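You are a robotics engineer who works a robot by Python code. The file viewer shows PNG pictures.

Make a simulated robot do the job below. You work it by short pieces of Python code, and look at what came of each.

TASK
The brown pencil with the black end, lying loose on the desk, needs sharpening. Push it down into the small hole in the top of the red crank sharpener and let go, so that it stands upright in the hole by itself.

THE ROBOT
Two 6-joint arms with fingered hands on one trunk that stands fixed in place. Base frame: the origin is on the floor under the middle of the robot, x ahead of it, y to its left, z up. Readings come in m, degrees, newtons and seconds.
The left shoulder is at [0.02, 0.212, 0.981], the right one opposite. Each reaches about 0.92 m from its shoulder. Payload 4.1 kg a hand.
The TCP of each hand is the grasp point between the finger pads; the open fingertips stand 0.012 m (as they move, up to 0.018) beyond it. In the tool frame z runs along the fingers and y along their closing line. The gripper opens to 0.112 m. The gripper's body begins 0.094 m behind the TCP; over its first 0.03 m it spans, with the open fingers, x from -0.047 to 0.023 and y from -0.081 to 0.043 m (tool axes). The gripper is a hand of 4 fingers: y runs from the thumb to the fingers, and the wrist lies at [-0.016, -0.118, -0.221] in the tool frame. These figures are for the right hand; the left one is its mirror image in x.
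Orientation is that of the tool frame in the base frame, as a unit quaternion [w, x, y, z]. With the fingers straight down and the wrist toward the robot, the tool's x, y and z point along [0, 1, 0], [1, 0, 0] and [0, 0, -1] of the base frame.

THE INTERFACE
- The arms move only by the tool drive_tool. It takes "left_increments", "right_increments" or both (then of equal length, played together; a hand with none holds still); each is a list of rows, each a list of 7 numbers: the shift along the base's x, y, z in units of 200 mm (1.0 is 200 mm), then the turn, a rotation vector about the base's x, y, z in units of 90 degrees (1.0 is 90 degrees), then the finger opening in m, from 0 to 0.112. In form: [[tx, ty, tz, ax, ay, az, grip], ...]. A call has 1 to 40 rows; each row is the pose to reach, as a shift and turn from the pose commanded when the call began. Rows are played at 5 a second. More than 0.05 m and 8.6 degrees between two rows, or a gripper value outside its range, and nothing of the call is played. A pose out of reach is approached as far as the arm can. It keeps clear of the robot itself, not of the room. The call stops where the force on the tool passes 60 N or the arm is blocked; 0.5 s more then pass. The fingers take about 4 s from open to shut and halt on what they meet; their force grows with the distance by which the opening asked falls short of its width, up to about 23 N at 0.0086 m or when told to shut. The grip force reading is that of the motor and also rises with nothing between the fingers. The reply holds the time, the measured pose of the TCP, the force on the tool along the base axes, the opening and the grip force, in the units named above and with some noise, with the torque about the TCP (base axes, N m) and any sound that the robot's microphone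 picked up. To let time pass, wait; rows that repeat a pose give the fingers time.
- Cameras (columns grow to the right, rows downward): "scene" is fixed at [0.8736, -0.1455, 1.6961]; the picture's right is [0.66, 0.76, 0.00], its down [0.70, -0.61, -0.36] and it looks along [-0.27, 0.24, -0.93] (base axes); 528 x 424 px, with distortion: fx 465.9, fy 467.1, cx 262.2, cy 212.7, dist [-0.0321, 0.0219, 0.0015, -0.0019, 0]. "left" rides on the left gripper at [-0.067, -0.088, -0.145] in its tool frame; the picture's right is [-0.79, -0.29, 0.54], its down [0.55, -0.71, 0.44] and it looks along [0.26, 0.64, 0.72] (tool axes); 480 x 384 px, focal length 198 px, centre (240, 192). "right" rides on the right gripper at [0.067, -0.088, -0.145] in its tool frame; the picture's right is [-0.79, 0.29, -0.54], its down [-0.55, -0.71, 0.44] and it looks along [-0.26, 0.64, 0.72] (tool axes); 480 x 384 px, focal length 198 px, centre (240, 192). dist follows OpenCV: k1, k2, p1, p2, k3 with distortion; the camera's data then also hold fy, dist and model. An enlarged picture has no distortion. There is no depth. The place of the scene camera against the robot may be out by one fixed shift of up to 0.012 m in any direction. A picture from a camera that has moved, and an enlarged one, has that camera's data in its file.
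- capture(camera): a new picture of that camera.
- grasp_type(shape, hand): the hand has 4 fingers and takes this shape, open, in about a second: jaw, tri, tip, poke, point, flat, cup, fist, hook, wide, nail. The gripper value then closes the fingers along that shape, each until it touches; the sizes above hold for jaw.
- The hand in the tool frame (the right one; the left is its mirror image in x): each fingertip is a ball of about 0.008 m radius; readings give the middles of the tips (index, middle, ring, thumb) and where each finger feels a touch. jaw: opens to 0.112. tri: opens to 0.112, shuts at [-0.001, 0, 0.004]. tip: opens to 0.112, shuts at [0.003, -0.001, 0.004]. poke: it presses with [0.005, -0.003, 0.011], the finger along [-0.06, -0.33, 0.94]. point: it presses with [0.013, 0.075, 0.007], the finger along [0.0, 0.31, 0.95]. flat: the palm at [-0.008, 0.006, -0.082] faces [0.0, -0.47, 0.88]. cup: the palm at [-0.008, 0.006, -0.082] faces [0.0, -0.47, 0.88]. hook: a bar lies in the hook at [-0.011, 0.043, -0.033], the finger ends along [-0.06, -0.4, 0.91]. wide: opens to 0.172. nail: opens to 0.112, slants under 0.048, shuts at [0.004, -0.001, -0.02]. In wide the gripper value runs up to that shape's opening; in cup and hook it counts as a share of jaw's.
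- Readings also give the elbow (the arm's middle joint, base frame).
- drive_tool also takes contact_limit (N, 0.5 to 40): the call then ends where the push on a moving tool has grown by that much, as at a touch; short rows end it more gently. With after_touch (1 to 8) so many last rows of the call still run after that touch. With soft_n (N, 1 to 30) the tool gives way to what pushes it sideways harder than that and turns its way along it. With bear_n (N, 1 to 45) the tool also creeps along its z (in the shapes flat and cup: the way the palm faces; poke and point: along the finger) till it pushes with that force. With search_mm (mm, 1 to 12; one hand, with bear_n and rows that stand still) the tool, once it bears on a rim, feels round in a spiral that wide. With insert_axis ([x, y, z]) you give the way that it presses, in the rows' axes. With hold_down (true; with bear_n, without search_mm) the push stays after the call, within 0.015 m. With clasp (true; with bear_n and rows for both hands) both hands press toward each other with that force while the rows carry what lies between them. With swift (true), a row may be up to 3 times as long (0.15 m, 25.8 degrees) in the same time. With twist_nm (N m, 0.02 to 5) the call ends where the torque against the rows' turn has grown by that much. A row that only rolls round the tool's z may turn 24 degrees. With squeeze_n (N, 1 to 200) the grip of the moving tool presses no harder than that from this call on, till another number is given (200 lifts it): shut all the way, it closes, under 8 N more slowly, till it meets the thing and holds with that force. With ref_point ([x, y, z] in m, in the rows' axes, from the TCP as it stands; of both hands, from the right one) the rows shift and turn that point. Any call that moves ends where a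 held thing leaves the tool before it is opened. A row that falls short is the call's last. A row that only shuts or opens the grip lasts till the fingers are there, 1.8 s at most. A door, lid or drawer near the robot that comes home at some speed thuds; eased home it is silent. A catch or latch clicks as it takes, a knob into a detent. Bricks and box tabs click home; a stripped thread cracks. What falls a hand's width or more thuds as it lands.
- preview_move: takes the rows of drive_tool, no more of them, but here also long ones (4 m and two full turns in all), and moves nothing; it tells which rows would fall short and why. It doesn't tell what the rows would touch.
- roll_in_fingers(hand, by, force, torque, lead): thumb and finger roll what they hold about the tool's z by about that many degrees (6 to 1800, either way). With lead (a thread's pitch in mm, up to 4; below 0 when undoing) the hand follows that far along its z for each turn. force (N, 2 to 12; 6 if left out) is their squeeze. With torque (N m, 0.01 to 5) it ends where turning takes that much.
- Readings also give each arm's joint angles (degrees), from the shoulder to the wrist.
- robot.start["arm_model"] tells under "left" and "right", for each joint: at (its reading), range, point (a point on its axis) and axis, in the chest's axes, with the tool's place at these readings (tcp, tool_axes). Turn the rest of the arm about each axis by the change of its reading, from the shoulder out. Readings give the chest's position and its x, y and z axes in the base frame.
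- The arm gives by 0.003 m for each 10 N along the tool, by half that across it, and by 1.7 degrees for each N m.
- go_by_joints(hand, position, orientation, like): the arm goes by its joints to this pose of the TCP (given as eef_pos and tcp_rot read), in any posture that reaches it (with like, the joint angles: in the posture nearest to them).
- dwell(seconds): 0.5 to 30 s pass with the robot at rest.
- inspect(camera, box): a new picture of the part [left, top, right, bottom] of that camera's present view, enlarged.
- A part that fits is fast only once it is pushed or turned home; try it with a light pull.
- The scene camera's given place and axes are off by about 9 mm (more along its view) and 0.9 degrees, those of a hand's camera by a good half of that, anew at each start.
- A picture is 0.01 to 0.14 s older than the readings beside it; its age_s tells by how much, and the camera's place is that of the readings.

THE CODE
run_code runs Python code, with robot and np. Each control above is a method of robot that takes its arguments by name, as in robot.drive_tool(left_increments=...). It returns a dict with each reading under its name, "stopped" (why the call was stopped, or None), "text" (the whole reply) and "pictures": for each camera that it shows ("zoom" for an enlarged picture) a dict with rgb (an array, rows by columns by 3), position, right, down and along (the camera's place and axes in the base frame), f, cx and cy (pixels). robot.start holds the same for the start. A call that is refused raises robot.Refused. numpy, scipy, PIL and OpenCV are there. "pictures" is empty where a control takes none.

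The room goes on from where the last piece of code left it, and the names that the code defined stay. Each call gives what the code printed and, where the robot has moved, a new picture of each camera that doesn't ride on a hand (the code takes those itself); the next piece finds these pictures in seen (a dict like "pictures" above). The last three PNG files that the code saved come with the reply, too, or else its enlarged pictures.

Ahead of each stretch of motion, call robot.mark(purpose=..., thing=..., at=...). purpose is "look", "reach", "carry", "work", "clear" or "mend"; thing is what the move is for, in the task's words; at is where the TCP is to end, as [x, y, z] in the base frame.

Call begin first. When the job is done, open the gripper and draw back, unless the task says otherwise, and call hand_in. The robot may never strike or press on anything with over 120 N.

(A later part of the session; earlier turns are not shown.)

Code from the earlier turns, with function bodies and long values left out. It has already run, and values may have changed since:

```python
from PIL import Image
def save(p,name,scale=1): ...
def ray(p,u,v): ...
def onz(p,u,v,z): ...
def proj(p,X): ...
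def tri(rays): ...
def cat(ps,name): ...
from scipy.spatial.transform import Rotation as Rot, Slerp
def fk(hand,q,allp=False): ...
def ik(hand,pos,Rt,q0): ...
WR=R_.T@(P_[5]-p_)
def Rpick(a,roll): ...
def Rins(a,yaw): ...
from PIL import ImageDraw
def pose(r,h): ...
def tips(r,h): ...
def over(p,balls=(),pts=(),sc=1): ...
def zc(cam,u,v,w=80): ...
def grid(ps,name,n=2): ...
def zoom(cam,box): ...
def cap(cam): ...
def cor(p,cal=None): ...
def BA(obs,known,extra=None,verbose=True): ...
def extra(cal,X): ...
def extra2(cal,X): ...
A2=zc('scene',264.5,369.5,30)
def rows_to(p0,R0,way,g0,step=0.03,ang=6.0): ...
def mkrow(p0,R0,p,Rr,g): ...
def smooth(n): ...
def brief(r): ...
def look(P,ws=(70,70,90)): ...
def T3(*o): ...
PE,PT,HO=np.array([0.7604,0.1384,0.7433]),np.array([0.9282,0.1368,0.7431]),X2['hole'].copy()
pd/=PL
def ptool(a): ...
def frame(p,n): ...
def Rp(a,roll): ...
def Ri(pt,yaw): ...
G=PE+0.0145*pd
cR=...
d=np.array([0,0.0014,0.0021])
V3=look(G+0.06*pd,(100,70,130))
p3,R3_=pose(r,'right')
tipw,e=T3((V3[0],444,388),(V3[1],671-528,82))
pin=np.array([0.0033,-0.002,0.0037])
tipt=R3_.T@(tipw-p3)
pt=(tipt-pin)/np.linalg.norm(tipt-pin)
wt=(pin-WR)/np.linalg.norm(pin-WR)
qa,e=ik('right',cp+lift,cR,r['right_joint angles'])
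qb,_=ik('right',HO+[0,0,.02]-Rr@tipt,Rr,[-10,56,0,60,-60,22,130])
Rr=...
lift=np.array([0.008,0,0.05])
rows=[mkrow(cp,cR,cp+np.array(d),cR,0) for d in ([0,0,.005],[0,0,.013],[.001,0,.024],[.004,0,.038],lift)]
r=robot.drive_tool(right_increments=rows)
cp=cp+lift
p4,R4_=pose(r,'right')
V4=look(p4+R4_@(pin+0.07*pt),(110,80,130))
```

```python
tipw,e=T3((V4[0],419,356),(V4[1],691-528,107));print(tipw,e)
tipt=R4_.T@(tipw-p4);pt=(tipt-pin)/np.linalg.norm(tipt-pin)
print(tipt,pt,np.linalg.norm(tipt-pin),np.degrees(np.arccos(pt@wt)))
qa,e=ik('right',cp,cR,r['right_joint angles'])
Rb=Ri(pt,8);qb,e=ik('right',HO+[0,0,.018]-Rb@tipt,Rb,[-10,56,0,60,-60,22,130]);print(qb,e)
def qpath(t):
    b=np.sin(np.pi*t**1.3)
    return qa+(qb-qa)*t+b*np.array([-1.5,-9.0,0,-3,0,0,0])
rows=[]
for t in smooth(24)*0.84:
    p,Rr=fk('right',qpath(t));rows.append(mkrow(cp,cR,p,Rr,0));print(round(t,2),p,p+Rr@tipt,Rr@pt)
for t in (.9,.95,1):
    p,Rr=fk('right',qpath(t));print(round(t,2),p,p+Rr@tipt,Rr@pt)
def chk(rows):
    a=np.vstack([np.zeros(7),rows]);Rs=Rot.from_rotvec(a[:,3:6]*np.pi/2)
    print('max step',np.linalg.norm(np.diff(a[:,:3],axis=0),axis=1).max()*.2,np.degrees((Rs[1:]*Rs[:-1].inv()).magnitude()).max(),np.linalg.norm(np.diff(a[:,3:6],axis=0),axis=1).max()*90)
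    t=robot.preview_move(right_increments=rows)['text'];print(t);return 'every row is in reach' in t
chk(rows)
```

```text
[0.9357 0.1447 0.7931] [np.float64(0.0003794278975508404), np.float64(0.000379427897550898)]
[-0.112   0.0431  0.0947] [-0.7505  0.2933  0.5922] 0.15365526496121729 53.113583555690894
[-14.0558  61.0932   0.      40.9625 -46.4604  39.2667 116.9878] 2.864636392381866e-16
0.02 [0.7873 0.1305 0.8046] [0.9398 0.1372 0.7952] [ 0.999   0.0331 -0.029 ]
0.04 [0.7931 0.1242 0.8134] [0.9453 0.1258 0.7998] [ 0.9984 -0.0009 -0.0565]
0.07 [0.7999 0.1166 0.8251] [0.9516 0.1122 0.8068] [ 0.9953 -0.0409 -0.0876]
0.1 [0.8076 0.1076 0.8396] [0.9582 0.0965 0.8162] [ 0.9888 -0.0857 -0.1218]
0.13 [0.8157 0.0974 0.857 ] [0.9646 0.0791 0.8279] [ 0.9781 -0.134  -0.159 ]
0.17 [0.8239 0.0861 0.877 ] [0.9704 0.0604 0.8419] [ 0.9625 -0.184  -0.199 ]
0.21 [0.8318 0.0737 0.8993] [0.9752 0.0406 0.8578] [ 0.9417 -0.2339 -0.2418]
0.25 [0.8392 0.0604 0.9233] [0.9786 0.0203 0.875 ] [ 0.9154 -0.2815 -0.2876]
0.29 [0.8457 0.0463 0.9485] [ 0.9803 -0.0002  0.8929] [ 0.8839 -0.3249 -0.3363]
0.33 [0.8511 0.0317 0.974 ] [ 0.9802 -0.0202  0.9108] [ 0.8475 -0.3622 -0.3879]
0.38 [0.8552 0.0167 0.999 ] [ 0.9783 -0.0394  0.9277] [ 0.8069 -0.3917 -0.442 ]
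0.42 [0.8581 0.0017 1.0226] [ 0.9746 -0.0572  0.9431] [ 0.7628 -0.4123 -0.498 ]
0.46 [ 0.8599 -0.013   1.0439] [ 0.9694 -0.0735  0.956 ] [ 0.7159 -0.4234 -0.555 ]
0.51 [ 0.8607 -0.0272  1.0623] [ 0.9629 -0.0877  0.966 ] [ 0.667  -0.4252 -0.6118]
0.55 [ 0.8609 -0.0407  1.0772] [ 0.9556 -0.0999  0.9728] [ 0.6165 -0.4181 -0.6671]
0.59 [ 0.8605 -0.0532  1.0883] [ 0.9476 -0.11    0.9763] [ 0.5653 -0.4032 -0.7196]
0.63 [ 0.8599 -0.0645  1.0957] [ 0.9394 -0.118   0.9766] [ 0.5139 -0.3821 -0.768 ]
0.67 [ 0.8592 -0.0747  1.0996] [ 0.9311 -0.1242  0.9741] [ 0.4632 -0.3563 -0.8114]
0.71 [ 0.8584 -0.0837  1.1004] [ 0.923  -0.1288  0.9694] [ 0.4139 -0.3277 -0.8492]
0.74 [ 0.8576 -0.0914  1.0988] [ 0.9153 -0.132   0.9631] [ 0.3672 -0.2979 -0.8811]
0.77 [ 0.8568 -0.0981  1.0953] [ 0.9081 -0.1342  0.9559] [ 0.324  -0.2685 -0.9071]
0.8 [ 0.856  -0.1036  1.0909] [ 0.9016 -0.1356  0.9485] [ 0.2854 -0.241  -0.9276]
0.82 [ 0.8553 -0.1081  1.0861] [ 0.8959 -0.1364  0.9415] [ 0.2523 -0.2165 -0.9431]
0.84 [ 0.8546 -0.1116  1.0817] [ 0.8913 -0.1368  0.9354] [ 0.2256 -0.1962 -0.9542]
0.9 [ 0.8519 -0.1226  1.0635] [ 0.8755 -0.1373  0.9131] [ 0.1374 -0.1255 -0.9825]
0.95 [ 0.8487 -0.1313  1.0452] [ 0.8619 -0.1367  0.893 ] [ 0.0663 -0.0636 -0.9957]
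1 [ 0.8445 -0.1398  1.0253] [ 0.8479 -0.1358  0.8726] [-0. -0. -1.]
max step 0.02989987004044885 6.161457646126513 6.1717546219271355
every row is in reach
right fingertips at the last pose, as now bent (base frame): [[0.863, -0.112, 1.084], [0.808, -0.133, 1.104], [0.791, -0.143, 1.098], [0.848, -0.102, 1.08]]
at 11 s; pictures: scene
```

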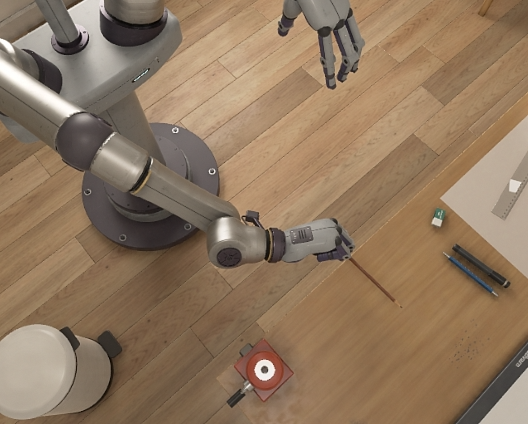

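```python
def qpath(t):
    b=0.6*np.sin(np.pi*t**1.4)
    return qa+(qb-qa)*t+b*np.array([-1.5,-9.0,0,-3,0,0,0])
rows=[];mind=1
for t in smooth(22)*0.87:
    p,Rr=fk('right',qpath(t));rows.append(mkrow(cp,cR,p,Rr,0));tp=p+Rr@tipt
    mind=min(mind,np.hypot(max(0,np.linalg.norm((tp-HO)[:2])-.055),max(0,tp[2]-HO[2])))
print(p,tp,mind)
if chk(rows) and mind>0.025:
    r=robot.drive_tool(right_increments=rows);brief(r);cp,cR=p.copy(),Rot.from_matrix(Rr).as_matrix()
    p5,R5_=pose(r,'right');r5=r
    V5=look(p5+R5_@(pin+0.09*pt),(80,150,160))
    grid([over(cor(p),[],[p5+R5_@tipt,p5+R5_@(pin-0.0135*pt),HO]) for p in V5],'c.png',3)
```

```text
[ 0.854  -0.1112  1.0452] [ 0.8789 -0.1324  0.8959] 0.041335676425514056
max step 0.0272768391076066 6.978236943732141 6.991404959449921
every row is in reach
right fingertips at the last pose, as now bent (base frame): [[0.863, -0.112, 1.047], [0.808, -0.131, 1.07], [0.79, -0.141, 1.065], [0.847, -0.102, 1.044]]
stopped None
time: 16.4
right_eef_pos: [0.8536, -0.1107, 1.0447]
right_tcp_rot: [-0.187, 0.844, 0.317, 0.39]
right_ft_force: [-1.3, 0.5, -0.3]
right_torque: [-0.04, 0.01, 0.03]
right_grip_width: 0.0023
right_finger_force: 7.4
right_shape: tip
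right_fingertips: [[0.0058, 0.0061, 0.0042], [-0.0118, -0.0186, -0.0542], [-0.0269, -0.0236, -0.0631], [-0.0002, -0.0118, 0.0032]]
right_touch: [[0.005, 0.0008, 0.0042], -, -, [0.0032, -0.0063, 0.0031]]
right_joint angles: [-14.5, 60.9, 0.0, 42.3, -49.7, 29.9, 103.7]
right_elbow: [0.3514, -0.1825, 1.151]
right joints allow a turn about the tool's z of: [0.0, -10.0]
at 16 s; pictures: scene, c.png
```

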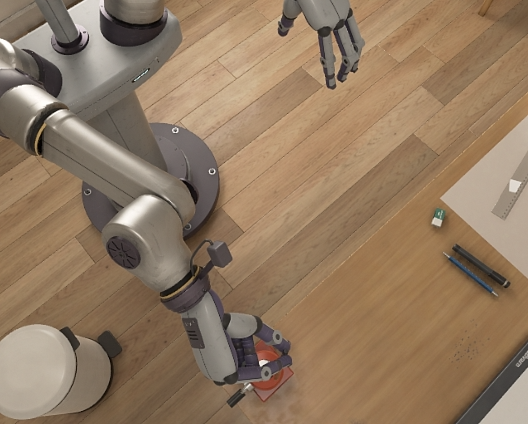

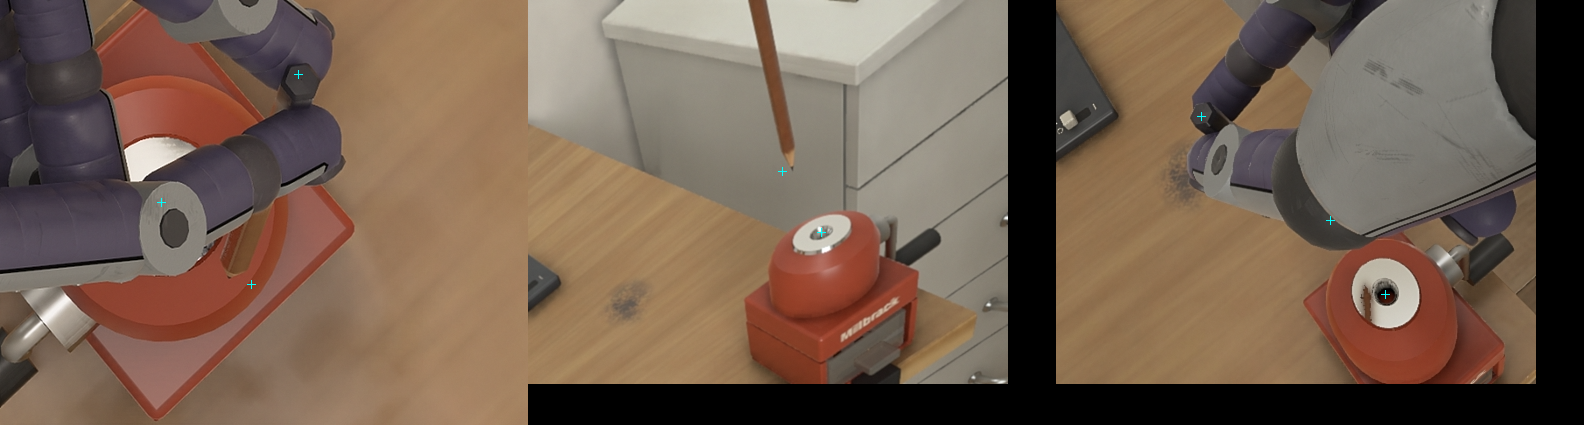

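```python
Wt=look(p5+R5_@tipt,(40,60,120));We=look(p5+R5_@(pin-0.0135*pt),(40,70,60));Wh=look(HO,(40,60,50))
grid([Wt[0],Wt[1],Wh[2]],'a.png',3);grid(We,'b.png',3)
Lc=cap('left');save(Lc,'c.png',2)
```

```text
at 16 s; pictures: a.png, b.png, c.png
```

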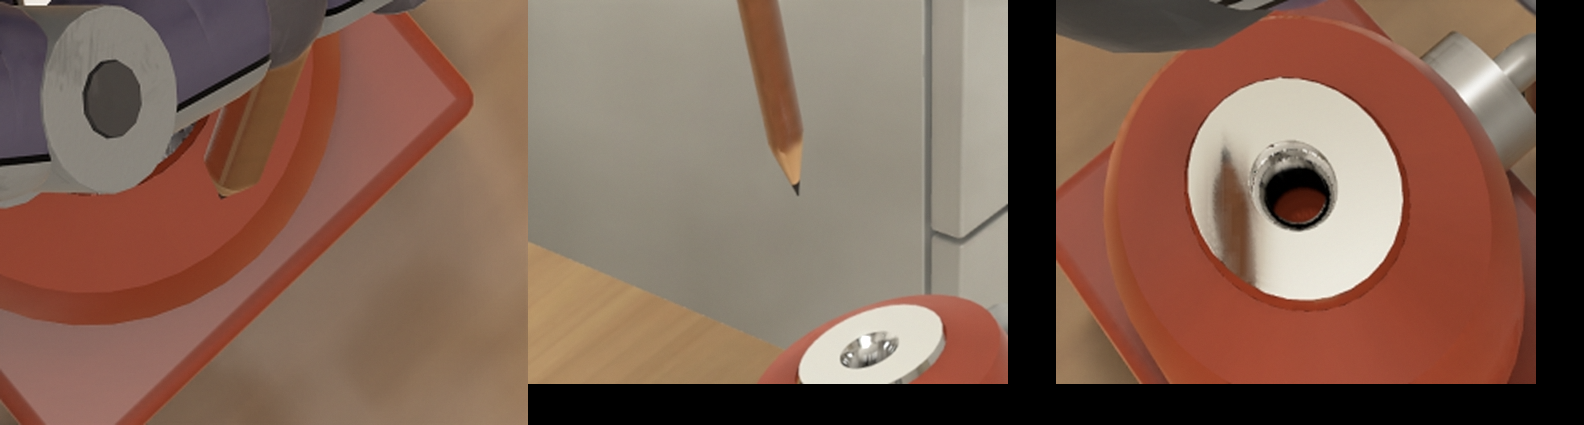

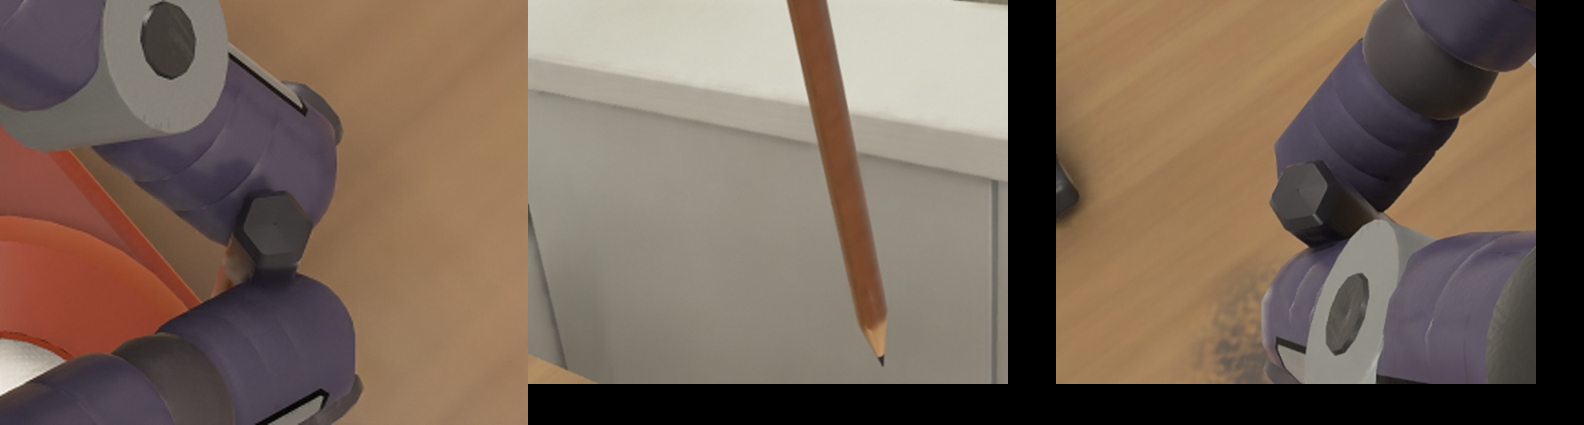

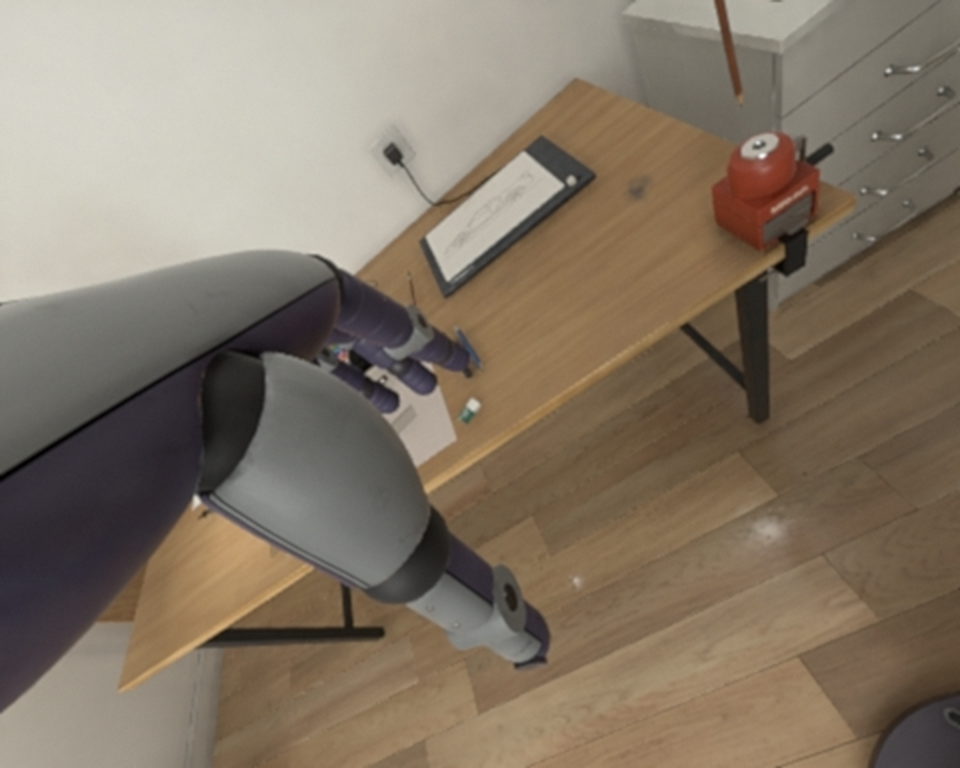

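```python
tipw,e=T3((Wt[0],223,198),(Wt[1],798-528,196));print('tip',tipw,e)
endw,e=T3((We[0],277,225),(We[2],1302-1056,192));print('end',endw,e,np.linalg.norm(tipw-endw))
print('hole',T3((A2,801-528,224.5),(Wt[1],869-528,350),(Wh[2],1293-1056,186)),T3((A2,801-528,224.5),(Wt[1],869-528,350)))
HO=T3((A2,801-528,224.5),(Wt[1],869-528,350))[0]
tipt=R5_.T@(tipw-p5);endt=R5_.T@(endw-p5);pt=(tipt-endt)/np.linalg.norm(tipt-endt)
print(tipt,endt,pt,np.degrees(np.arccos(pt@wt)))
for yaw in (5,10,15):
    Rb=Ri(pt,yaw)
    print(yaw,np.degrees(Rot.from_matrix(Rb@R5_.T).magnitude()),[ik('right',HO+[0,0,h]-Rb@tipt,Rb,r['right_joint angles'])[0].round() for h in(.012,-.03,-.07)])
Rb=Ri(pt,10)
rows=rows_to(p5,R5_,[(HO+[0,0,.012]-Rb@tipt,Rb,0),(HO+[0,0,-.07]-Rb@tipt,Rb,0)],0,step=.01,ang=3.5);chk(rows)
```

```text
tip [ 0.8736 -0.1356  0.8946] [np.float64(0.0003448585290672968), np.float64(0.00034485852906729423)]
end [ 0.8551 -0.1038  1.0575] [np.float64(0.0004036953244785936), np.float64(0.00040369532447862976)] 0.1669370993082436
hole (array([ 0.8484, -0.136 ,  0.8543]), [np.float64(0.00041624105232735315), np.float64(0.00034278166399553104), np.float64(0.0006432941593512857)]) (array([ 0.848 , -0.1358,  0.8542]), [np.float64(0.00011439780618650073), np.float64(0.00011439780618655912)])
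[-0.1164  0.042   0.0907] [ 0.0134 -0.0049 -0.0033] [-0.7773  0.281   0.5629] 55.48917564278245
5 20.738651547517684 [array([-13.,  58.,   0.,  53., -61.,  33., 135.]), array([-11.,  58.,   0.,  61., -74.,  28., 149.]), array([ -9.,  59.,   0.,  66., -87.,  25., 161.])]
10 17.075673737273704 [array([-13.,  58.,   0.,  51., -53.,  31., 124.]), array([-10.,  58.,   0.,  60., -67.,  24., 138.]), array([ -7.,  59.,   0.,  65., -82.,  20., 153.])]
15 14.242858771456689 [array([-12.,  59.,   0.,  46., -41.,  31., 108.]), array([-10.,  59.,   0.,  56., -53.,  23., 121.]), array([ -7.,  59.,   0.,  63., -71.,  17., 139.])]
max step 0.009111111111111181 3.415134747454743 3.415134747454744
every row is in reach
right fingertips at the last pose, as now bent (base frame): [[0.854, -0.143, 0.939], [0.796, -0.158, 0.965], [0.778, -0.161, 0.959], [0.84, -0.129, 0.94]]
at 16 s; pictures: scene
```

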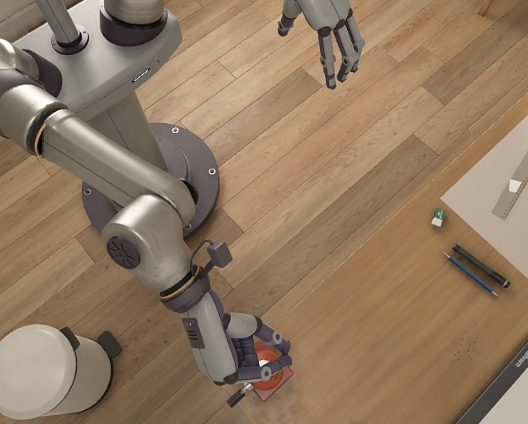

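```python
Rb=Ri(pt,12);tgt=HO+[0,0,.006]
robot.mark(purpose='carry',thing='brown pencil with the black end',at=[float(v) for v in tgt-Rb@tipt])
dr=Rot.from_matrix(Rb@R5_.T).as_rotvec();rows=[]
for th,tz in zip((.14,.38,.64,.85,.97,1),(.08,.24,.45,.68,.88,1)):
    Rr=Rot.from_rotvec(dr*th).as_matrix()@R5_;tp=tipw+(tgt-tipw)*[th,th,tz]
    rows.append(mkrow(p5,R5_,tp-Rr@tipt,Rr,0))
r=robot.drive_tool(right_increments=rows);brief(r)
p6,R6_=pose(r,'right');r6=r;print(p6+R6_@tipt,p6+R6_@endt)
Wt=look(HO+[0,0,.015],(50,60,70));We=look(p6+R6_@endt,(40,110,60))
grid([over(cor(p),[],[p6+R6_@tipt,HO]) for p in Wt],'a.png',3);grid([over(cor(p),[],[p6+R6_@endt]+[HO+[0,0,h] for h in(.03,.06,.09)]) for p in We],'b.png',3);save(Wt[1],'c.png',2)
```

```text
stopped None
time: 18.0
right_eef_pos: [0.8447, -0.1412, 1.0148]
right_tcp_rot: [-0.254, 0.861, 0.197, 0.393]
right_ft_force: [-1.3, 1.1, 0.8]
right_torque: [-0.02, 0.0, 0.01]
right_grip_width: 0.0023
right_finger_force: 7.5
right_shape: tip
right_fingertips: [[0.0058, 0.0061, 0.0042], [-0.0118, -0.0186, -0.0542], [-0.0269, -0.0236, -0.0631], [-0.0002, -0.0118, 0.0032]]
right_touch: [[0.0047, 0.0009, 0.0045], -, -, [0.0031, -0.0055, 0.0034]]
right_joint angles: [-12.0, 58.2, 0.0, 50.0, -49.0, 29.8, 118.5]
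right_elbow: [0.3479, -0.2021, 1.1609]
right joints allow a turn about the tool's z of: [0.0, 0.0]
[ 0.8484 -0.137   0.8615] [ 0.8484 -0.1374  1.0284]
at 18 s; pictures: scene, a.png, b.png, c.png
```

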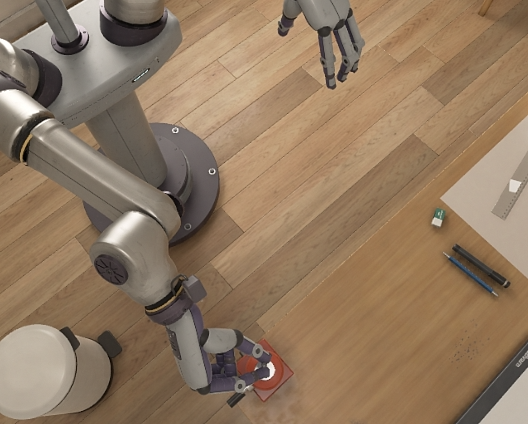

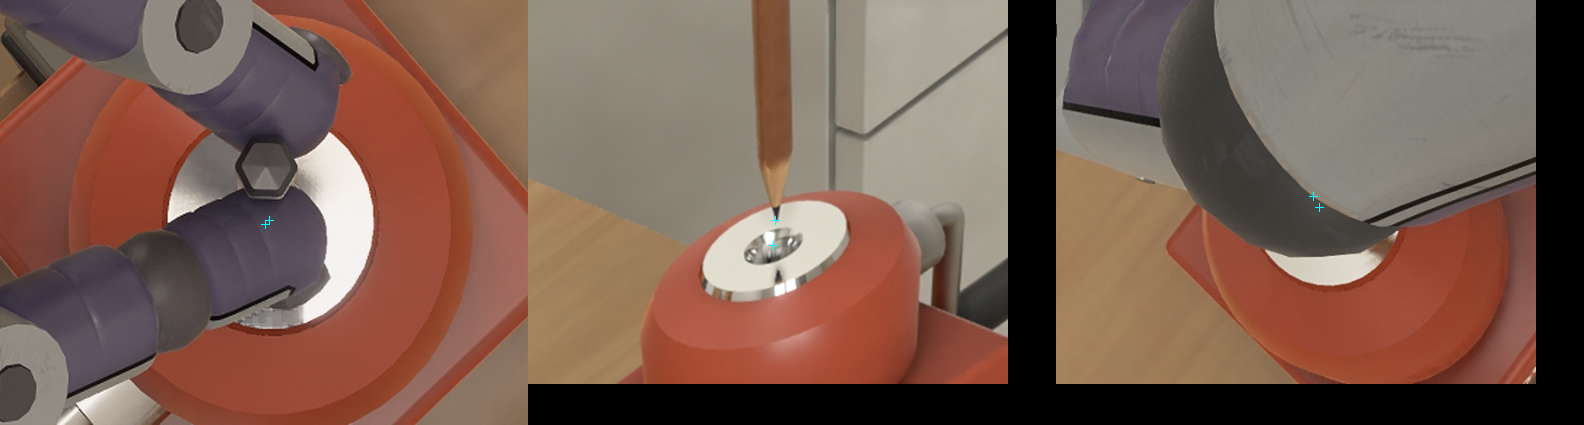

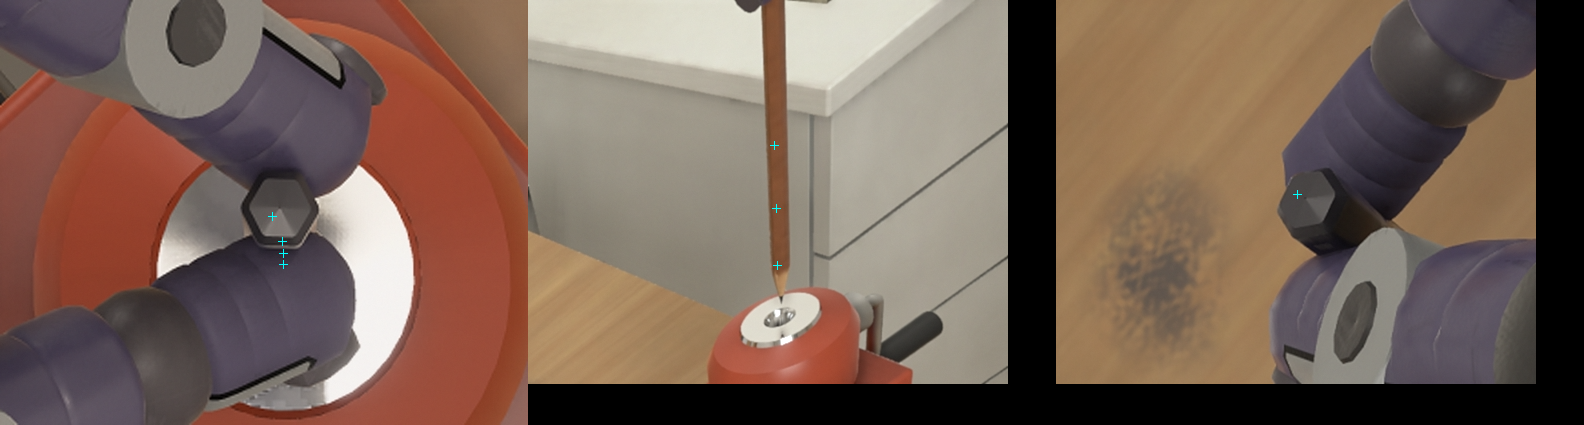

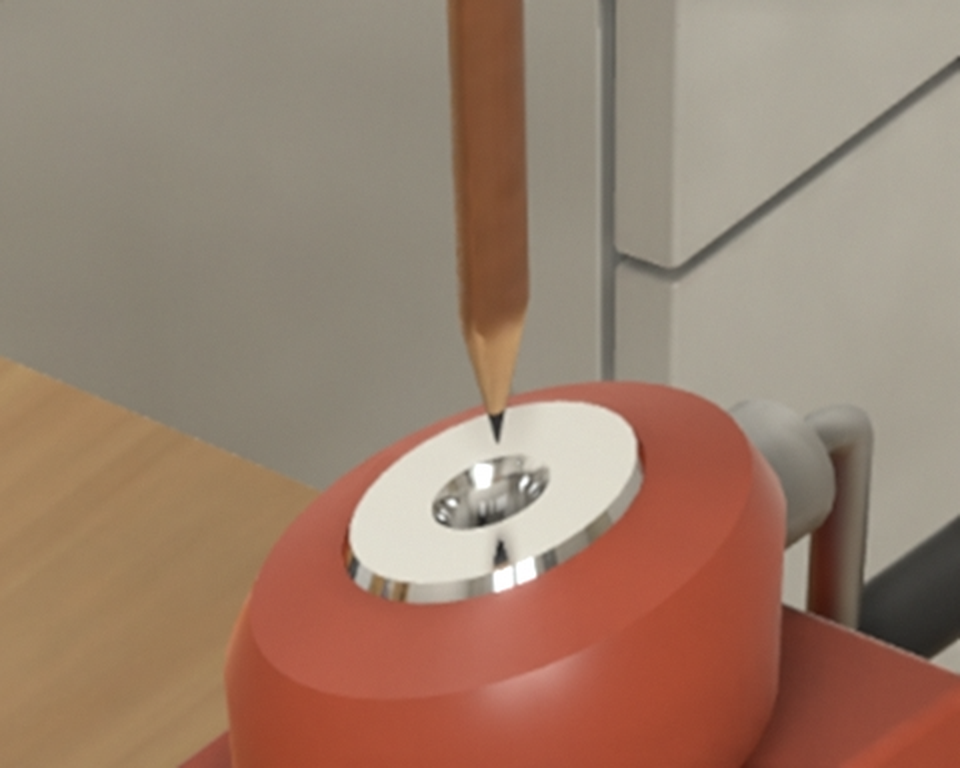

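```python
foot=onz(cor(Wt[1]),499.5/2,490/2,HO[2]);hc=onz(cor(Wt[1]),491/2,492/2,HO[2]);dxy=hc-foot;print(dxy)
print('end',onz(cor(We[0]),280,208,(p6+R6_@endt)[2]))
dxy=dxy*0.8
robot.mark(purpose='work',thing='pencil into the hole of the red crank sharpener',at=[float(v) for v in p6+dxy+[0,0,-.055]])
rows=[mkrow(p6,R6_,p6+dxy+[0,0,-h],R6_,0) for h in np.arange(.004,.0761,.004)]
r=robot.drive_tool(right_increments=rows,contact_limit=3.5);brief(r)
p7,R7_=pose(r,'right');r7=r;print(p7+R7_@tipt-HO,p7+R7_@endt)
We=look(p7+R7_@endt,(40,130,60))
grid([over(cor(p),[],[p7+R7_@endt]+[HO+[0,0,h] for h in(.03,.06,.09)]) for p in We],'b.png',3)
```

```text
[0.0007 0.0007 0.    ]
end [ 0.8483 -0.1362  1.0284]
stopped stopped in row 15 (right hand): the force on the tool changed by as much as was asked; the commanded pose now lies on the row's line, as far along as the tool got
time: 21.5
right_eef_pos: [0.8456, -0.1399, 0.9625]
right_tcp_rot: [-0.253, 0.861, 0.198, 0.394]
right_ft_force: [-0.3, 0.2, 2.0]
right_torque: [0.02, -0.05, 0.03]
right_grip_width: 0.0032
right_finger_force: 7.7
right_shape: tip
right_fingertips: [[0.0074, 0.0055, 0.0043], [-0.0106, -0.0202, -0.0538], [-0.0269, -0.0236, -0.0631], [0.0014, -0.0123, 0.0029]]
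right_touch: [[0.0049, 0.0005, 0.0042], -, -, [0.003, -0.0065, 0.0029]]
right_joint angles: [-8.9, 58.6, 0.0, 60.6, -66.9, 21.3, 136.9]
right_elbow: [0.3543, -0.2195, 1.151]
right joints allow a turn about the tool's z of: [0.0, 0.0]
stopped in row 15 (right hand): the force on the tool changed by as much as was asked; the commanded pose now lies on the row's line, as far along as the tool got
[ 0.0016 -0.0002 -0.0451] [ 0.8492 -0.1361  0.9761]
at 22 s; pictures: scene, b.png
```

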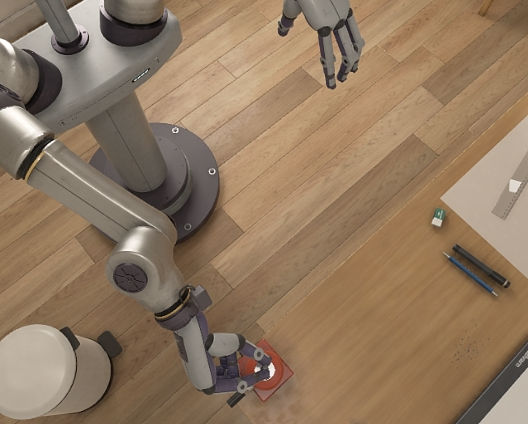

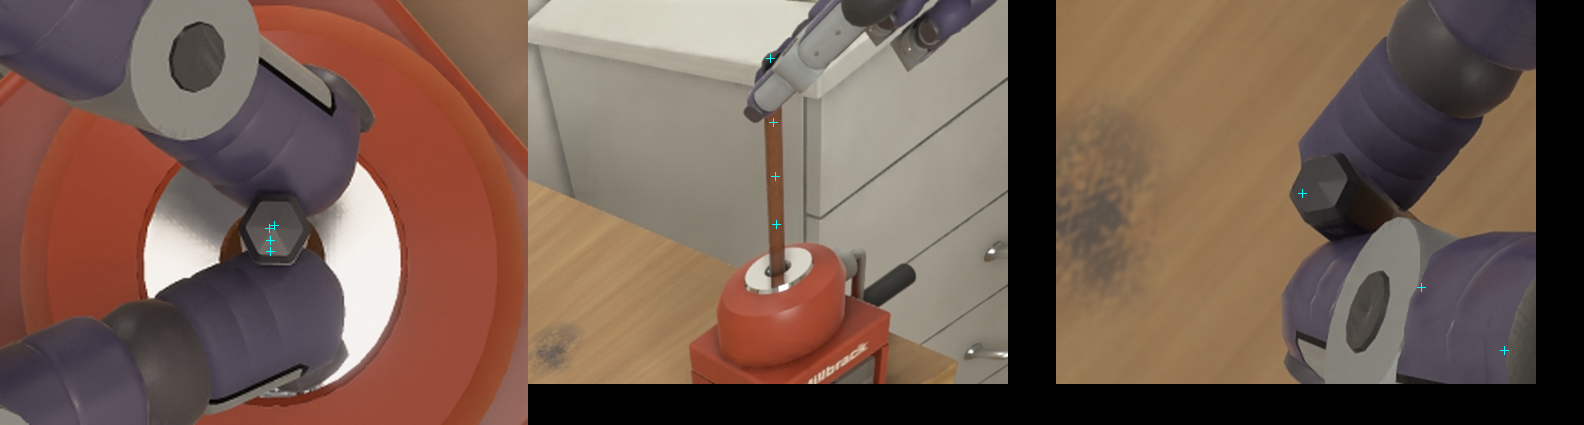

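```python
c=cor(A2);sc=6
crop=A2['rgb'][150:300,200:350].astype(float);crop=np.clip(255*(crop/160)**0.7,0,255).astype(np.uint8)
im=Image.fromarray(crop).resize((900,900),Image.BICUBIC);d=ImageDraw.Draw(im)
for dep,rad,col in((0,.0068,(0,255,0)),(.044,.0048,(0,255,255))):
    for t in np.linspace(0,2*np.pi,50):
        u,v=(proj(c,HO+[rad*np.cos(t),rad*np.sin(t),-dep])-[200,150])*sc;d.ellipse([u-1.5,v-1.5,u+1.5,v+1.5],fill=col)
im.save('a.png')
e7,err=T3((We[0],275,228),(We[2],1319-1056,187));print(e7,err,'depth',HO[2]-(e7[2]-0.167))
```

```text
[ 0.8495 -0.1369  0.9741] [np.float64(0.0007595849551026539), np.float64(0.0007595849551026496)] depth 0.04715493595864495
at 22 s; pictures: a.png
```

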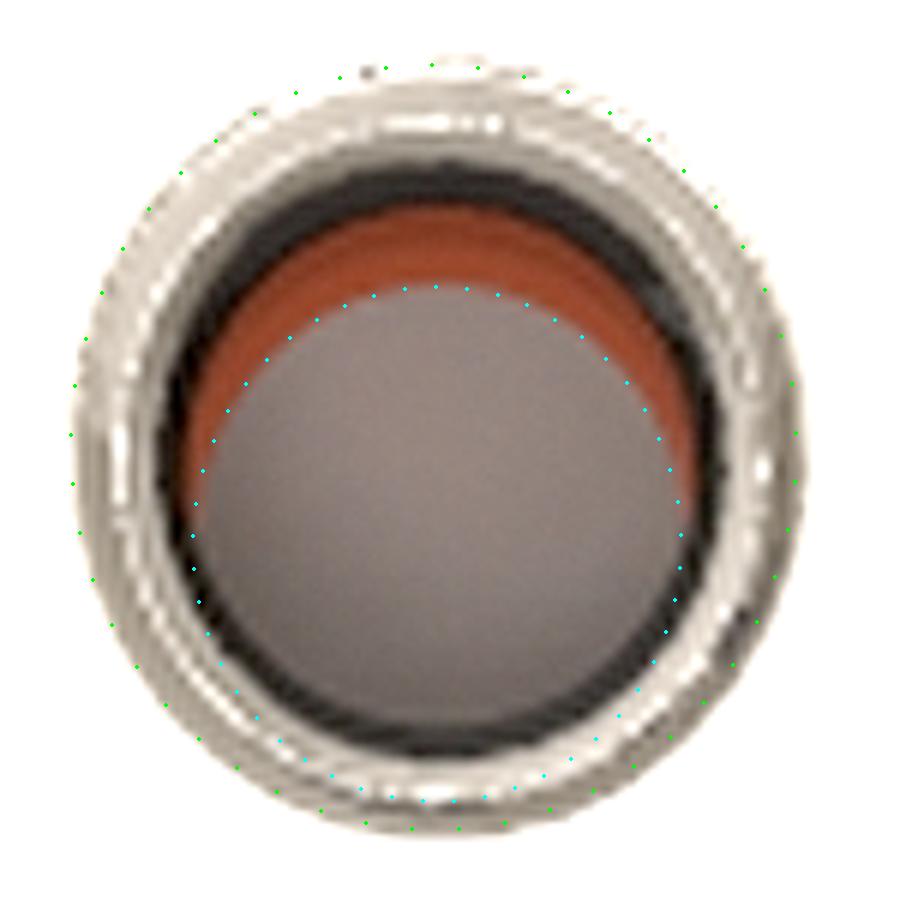

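```python
back=-R7_[:,2];print(back)
fin=p7+back*0.05+np.array([-0.09,-0.015,0.04])
robot.mark(purpose='clear',thing='brown pencil with the black end',at=[float(v) for v in fin])
rows=[mkrow(p7,R7_,p7,R7_,g) for g in (.016,.035)]
rows+=[mkrow(p7,R7_,p7+back*h,R7_,g) for h,g in ((.008,.04),(.025,.045),(.05,.05))]
rows+=[mkrow(p7,R7_,p7+back*.05+(fin-p7-back*.05)*t,R7_,g) for t,g in ((.3,.055),(.6,.06),(.85,.065),(1,.07))]
if chk(rows):
    r=robot.drive_tool(right_increments=rows);brief(r)
    F=look(HO+[0,0,.05],(60,150,150));grid(F,'a.png',3)
```

```text
[-0.5784 -0.5918  0.5614]
max step 0.02988728826775694 0.0 0.0
every row is in reach
right fingertips at the last pose, as now bent (base frame): [[0.736, -0.186, 1.031], [0.678, -0.203, 1.057], [0.66, -0.207, 1.051], [0.722, -0.173, 1.032]]
stopped None
time: 25.0
right_eef_pos: [0.7259, -0.1851, 1.0291]
right_tcp_rot: [-0.254, 0.862, 0.198, 0.392]
right_ft_force: [-0.3, 0.7, -0.1]
right_torque: [-0.03, 0.02, -0.05]
right_grip_width: 0.07
right_finger_force: 0.1
right_shape: tip
right_fingertips: [[0.0106, 0.0415, 0.0052], [-0.0115, -0.0168, -0.0345], [-0.0271, -0.0213, -0.0445], [0.0004, -0.0435, 0.0022]]
right_joint angles: [-4.8, 32.4, 0.0, 98.1, -101.3, 16.7, 170.6]
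right_elbow: [0.2486, -0.2974, 1.2653]
right joints allow a turn about the tool's z of: [0.0, 0.0]
at 25 s; pictures: scene, a.png
```

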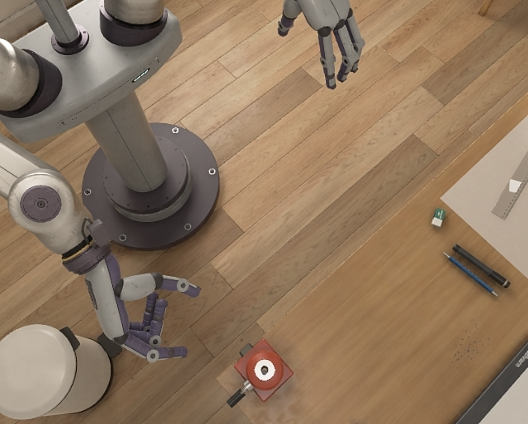

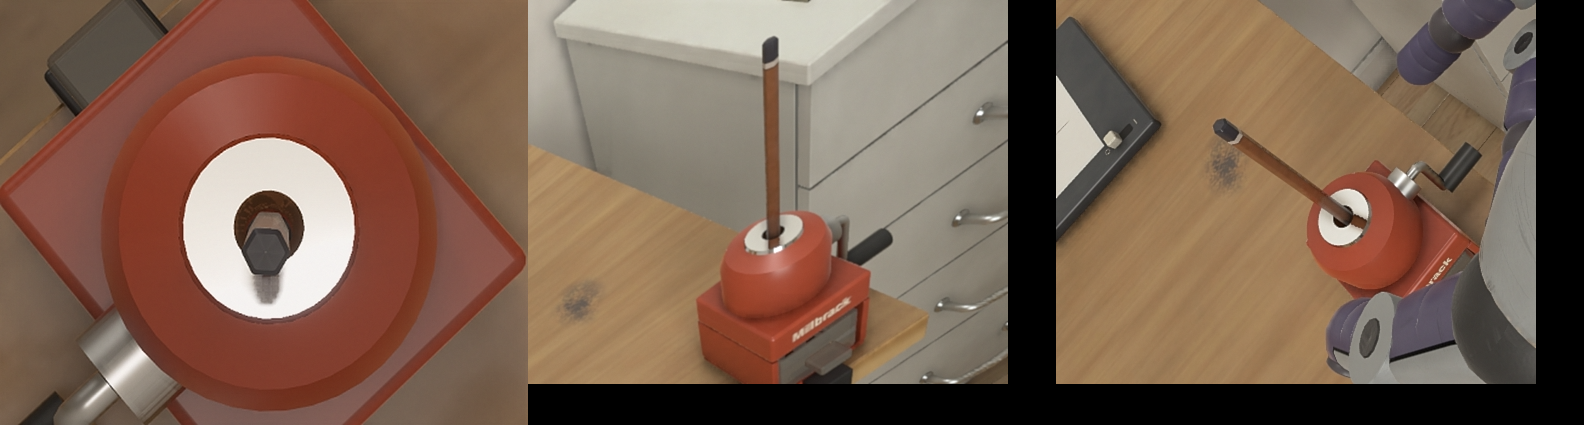

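```python
e8,err=T3((F[0],266,253),(F[1],771-528,41),(F[2],1221-1056,126));v=e8-HO
print(e8,err,'lean',np.degrees(np.arctan2(np.hypot(*v[:2]),v[2])),'depth',0.167-np.linalg.norm(v))
```

```text
[ 0.8546 -0.1427  0.9752] [np.float64(0.0007917260257162171), np.float64(0.0004882645392310197), np.float64(0.0007432374579262244)] lean 4.507392118571057 depth 0.04564189320511666
at 25 s; pictures: none, as the robot has not moved
```

Request:
hand_in()

```text
Handed in.
```

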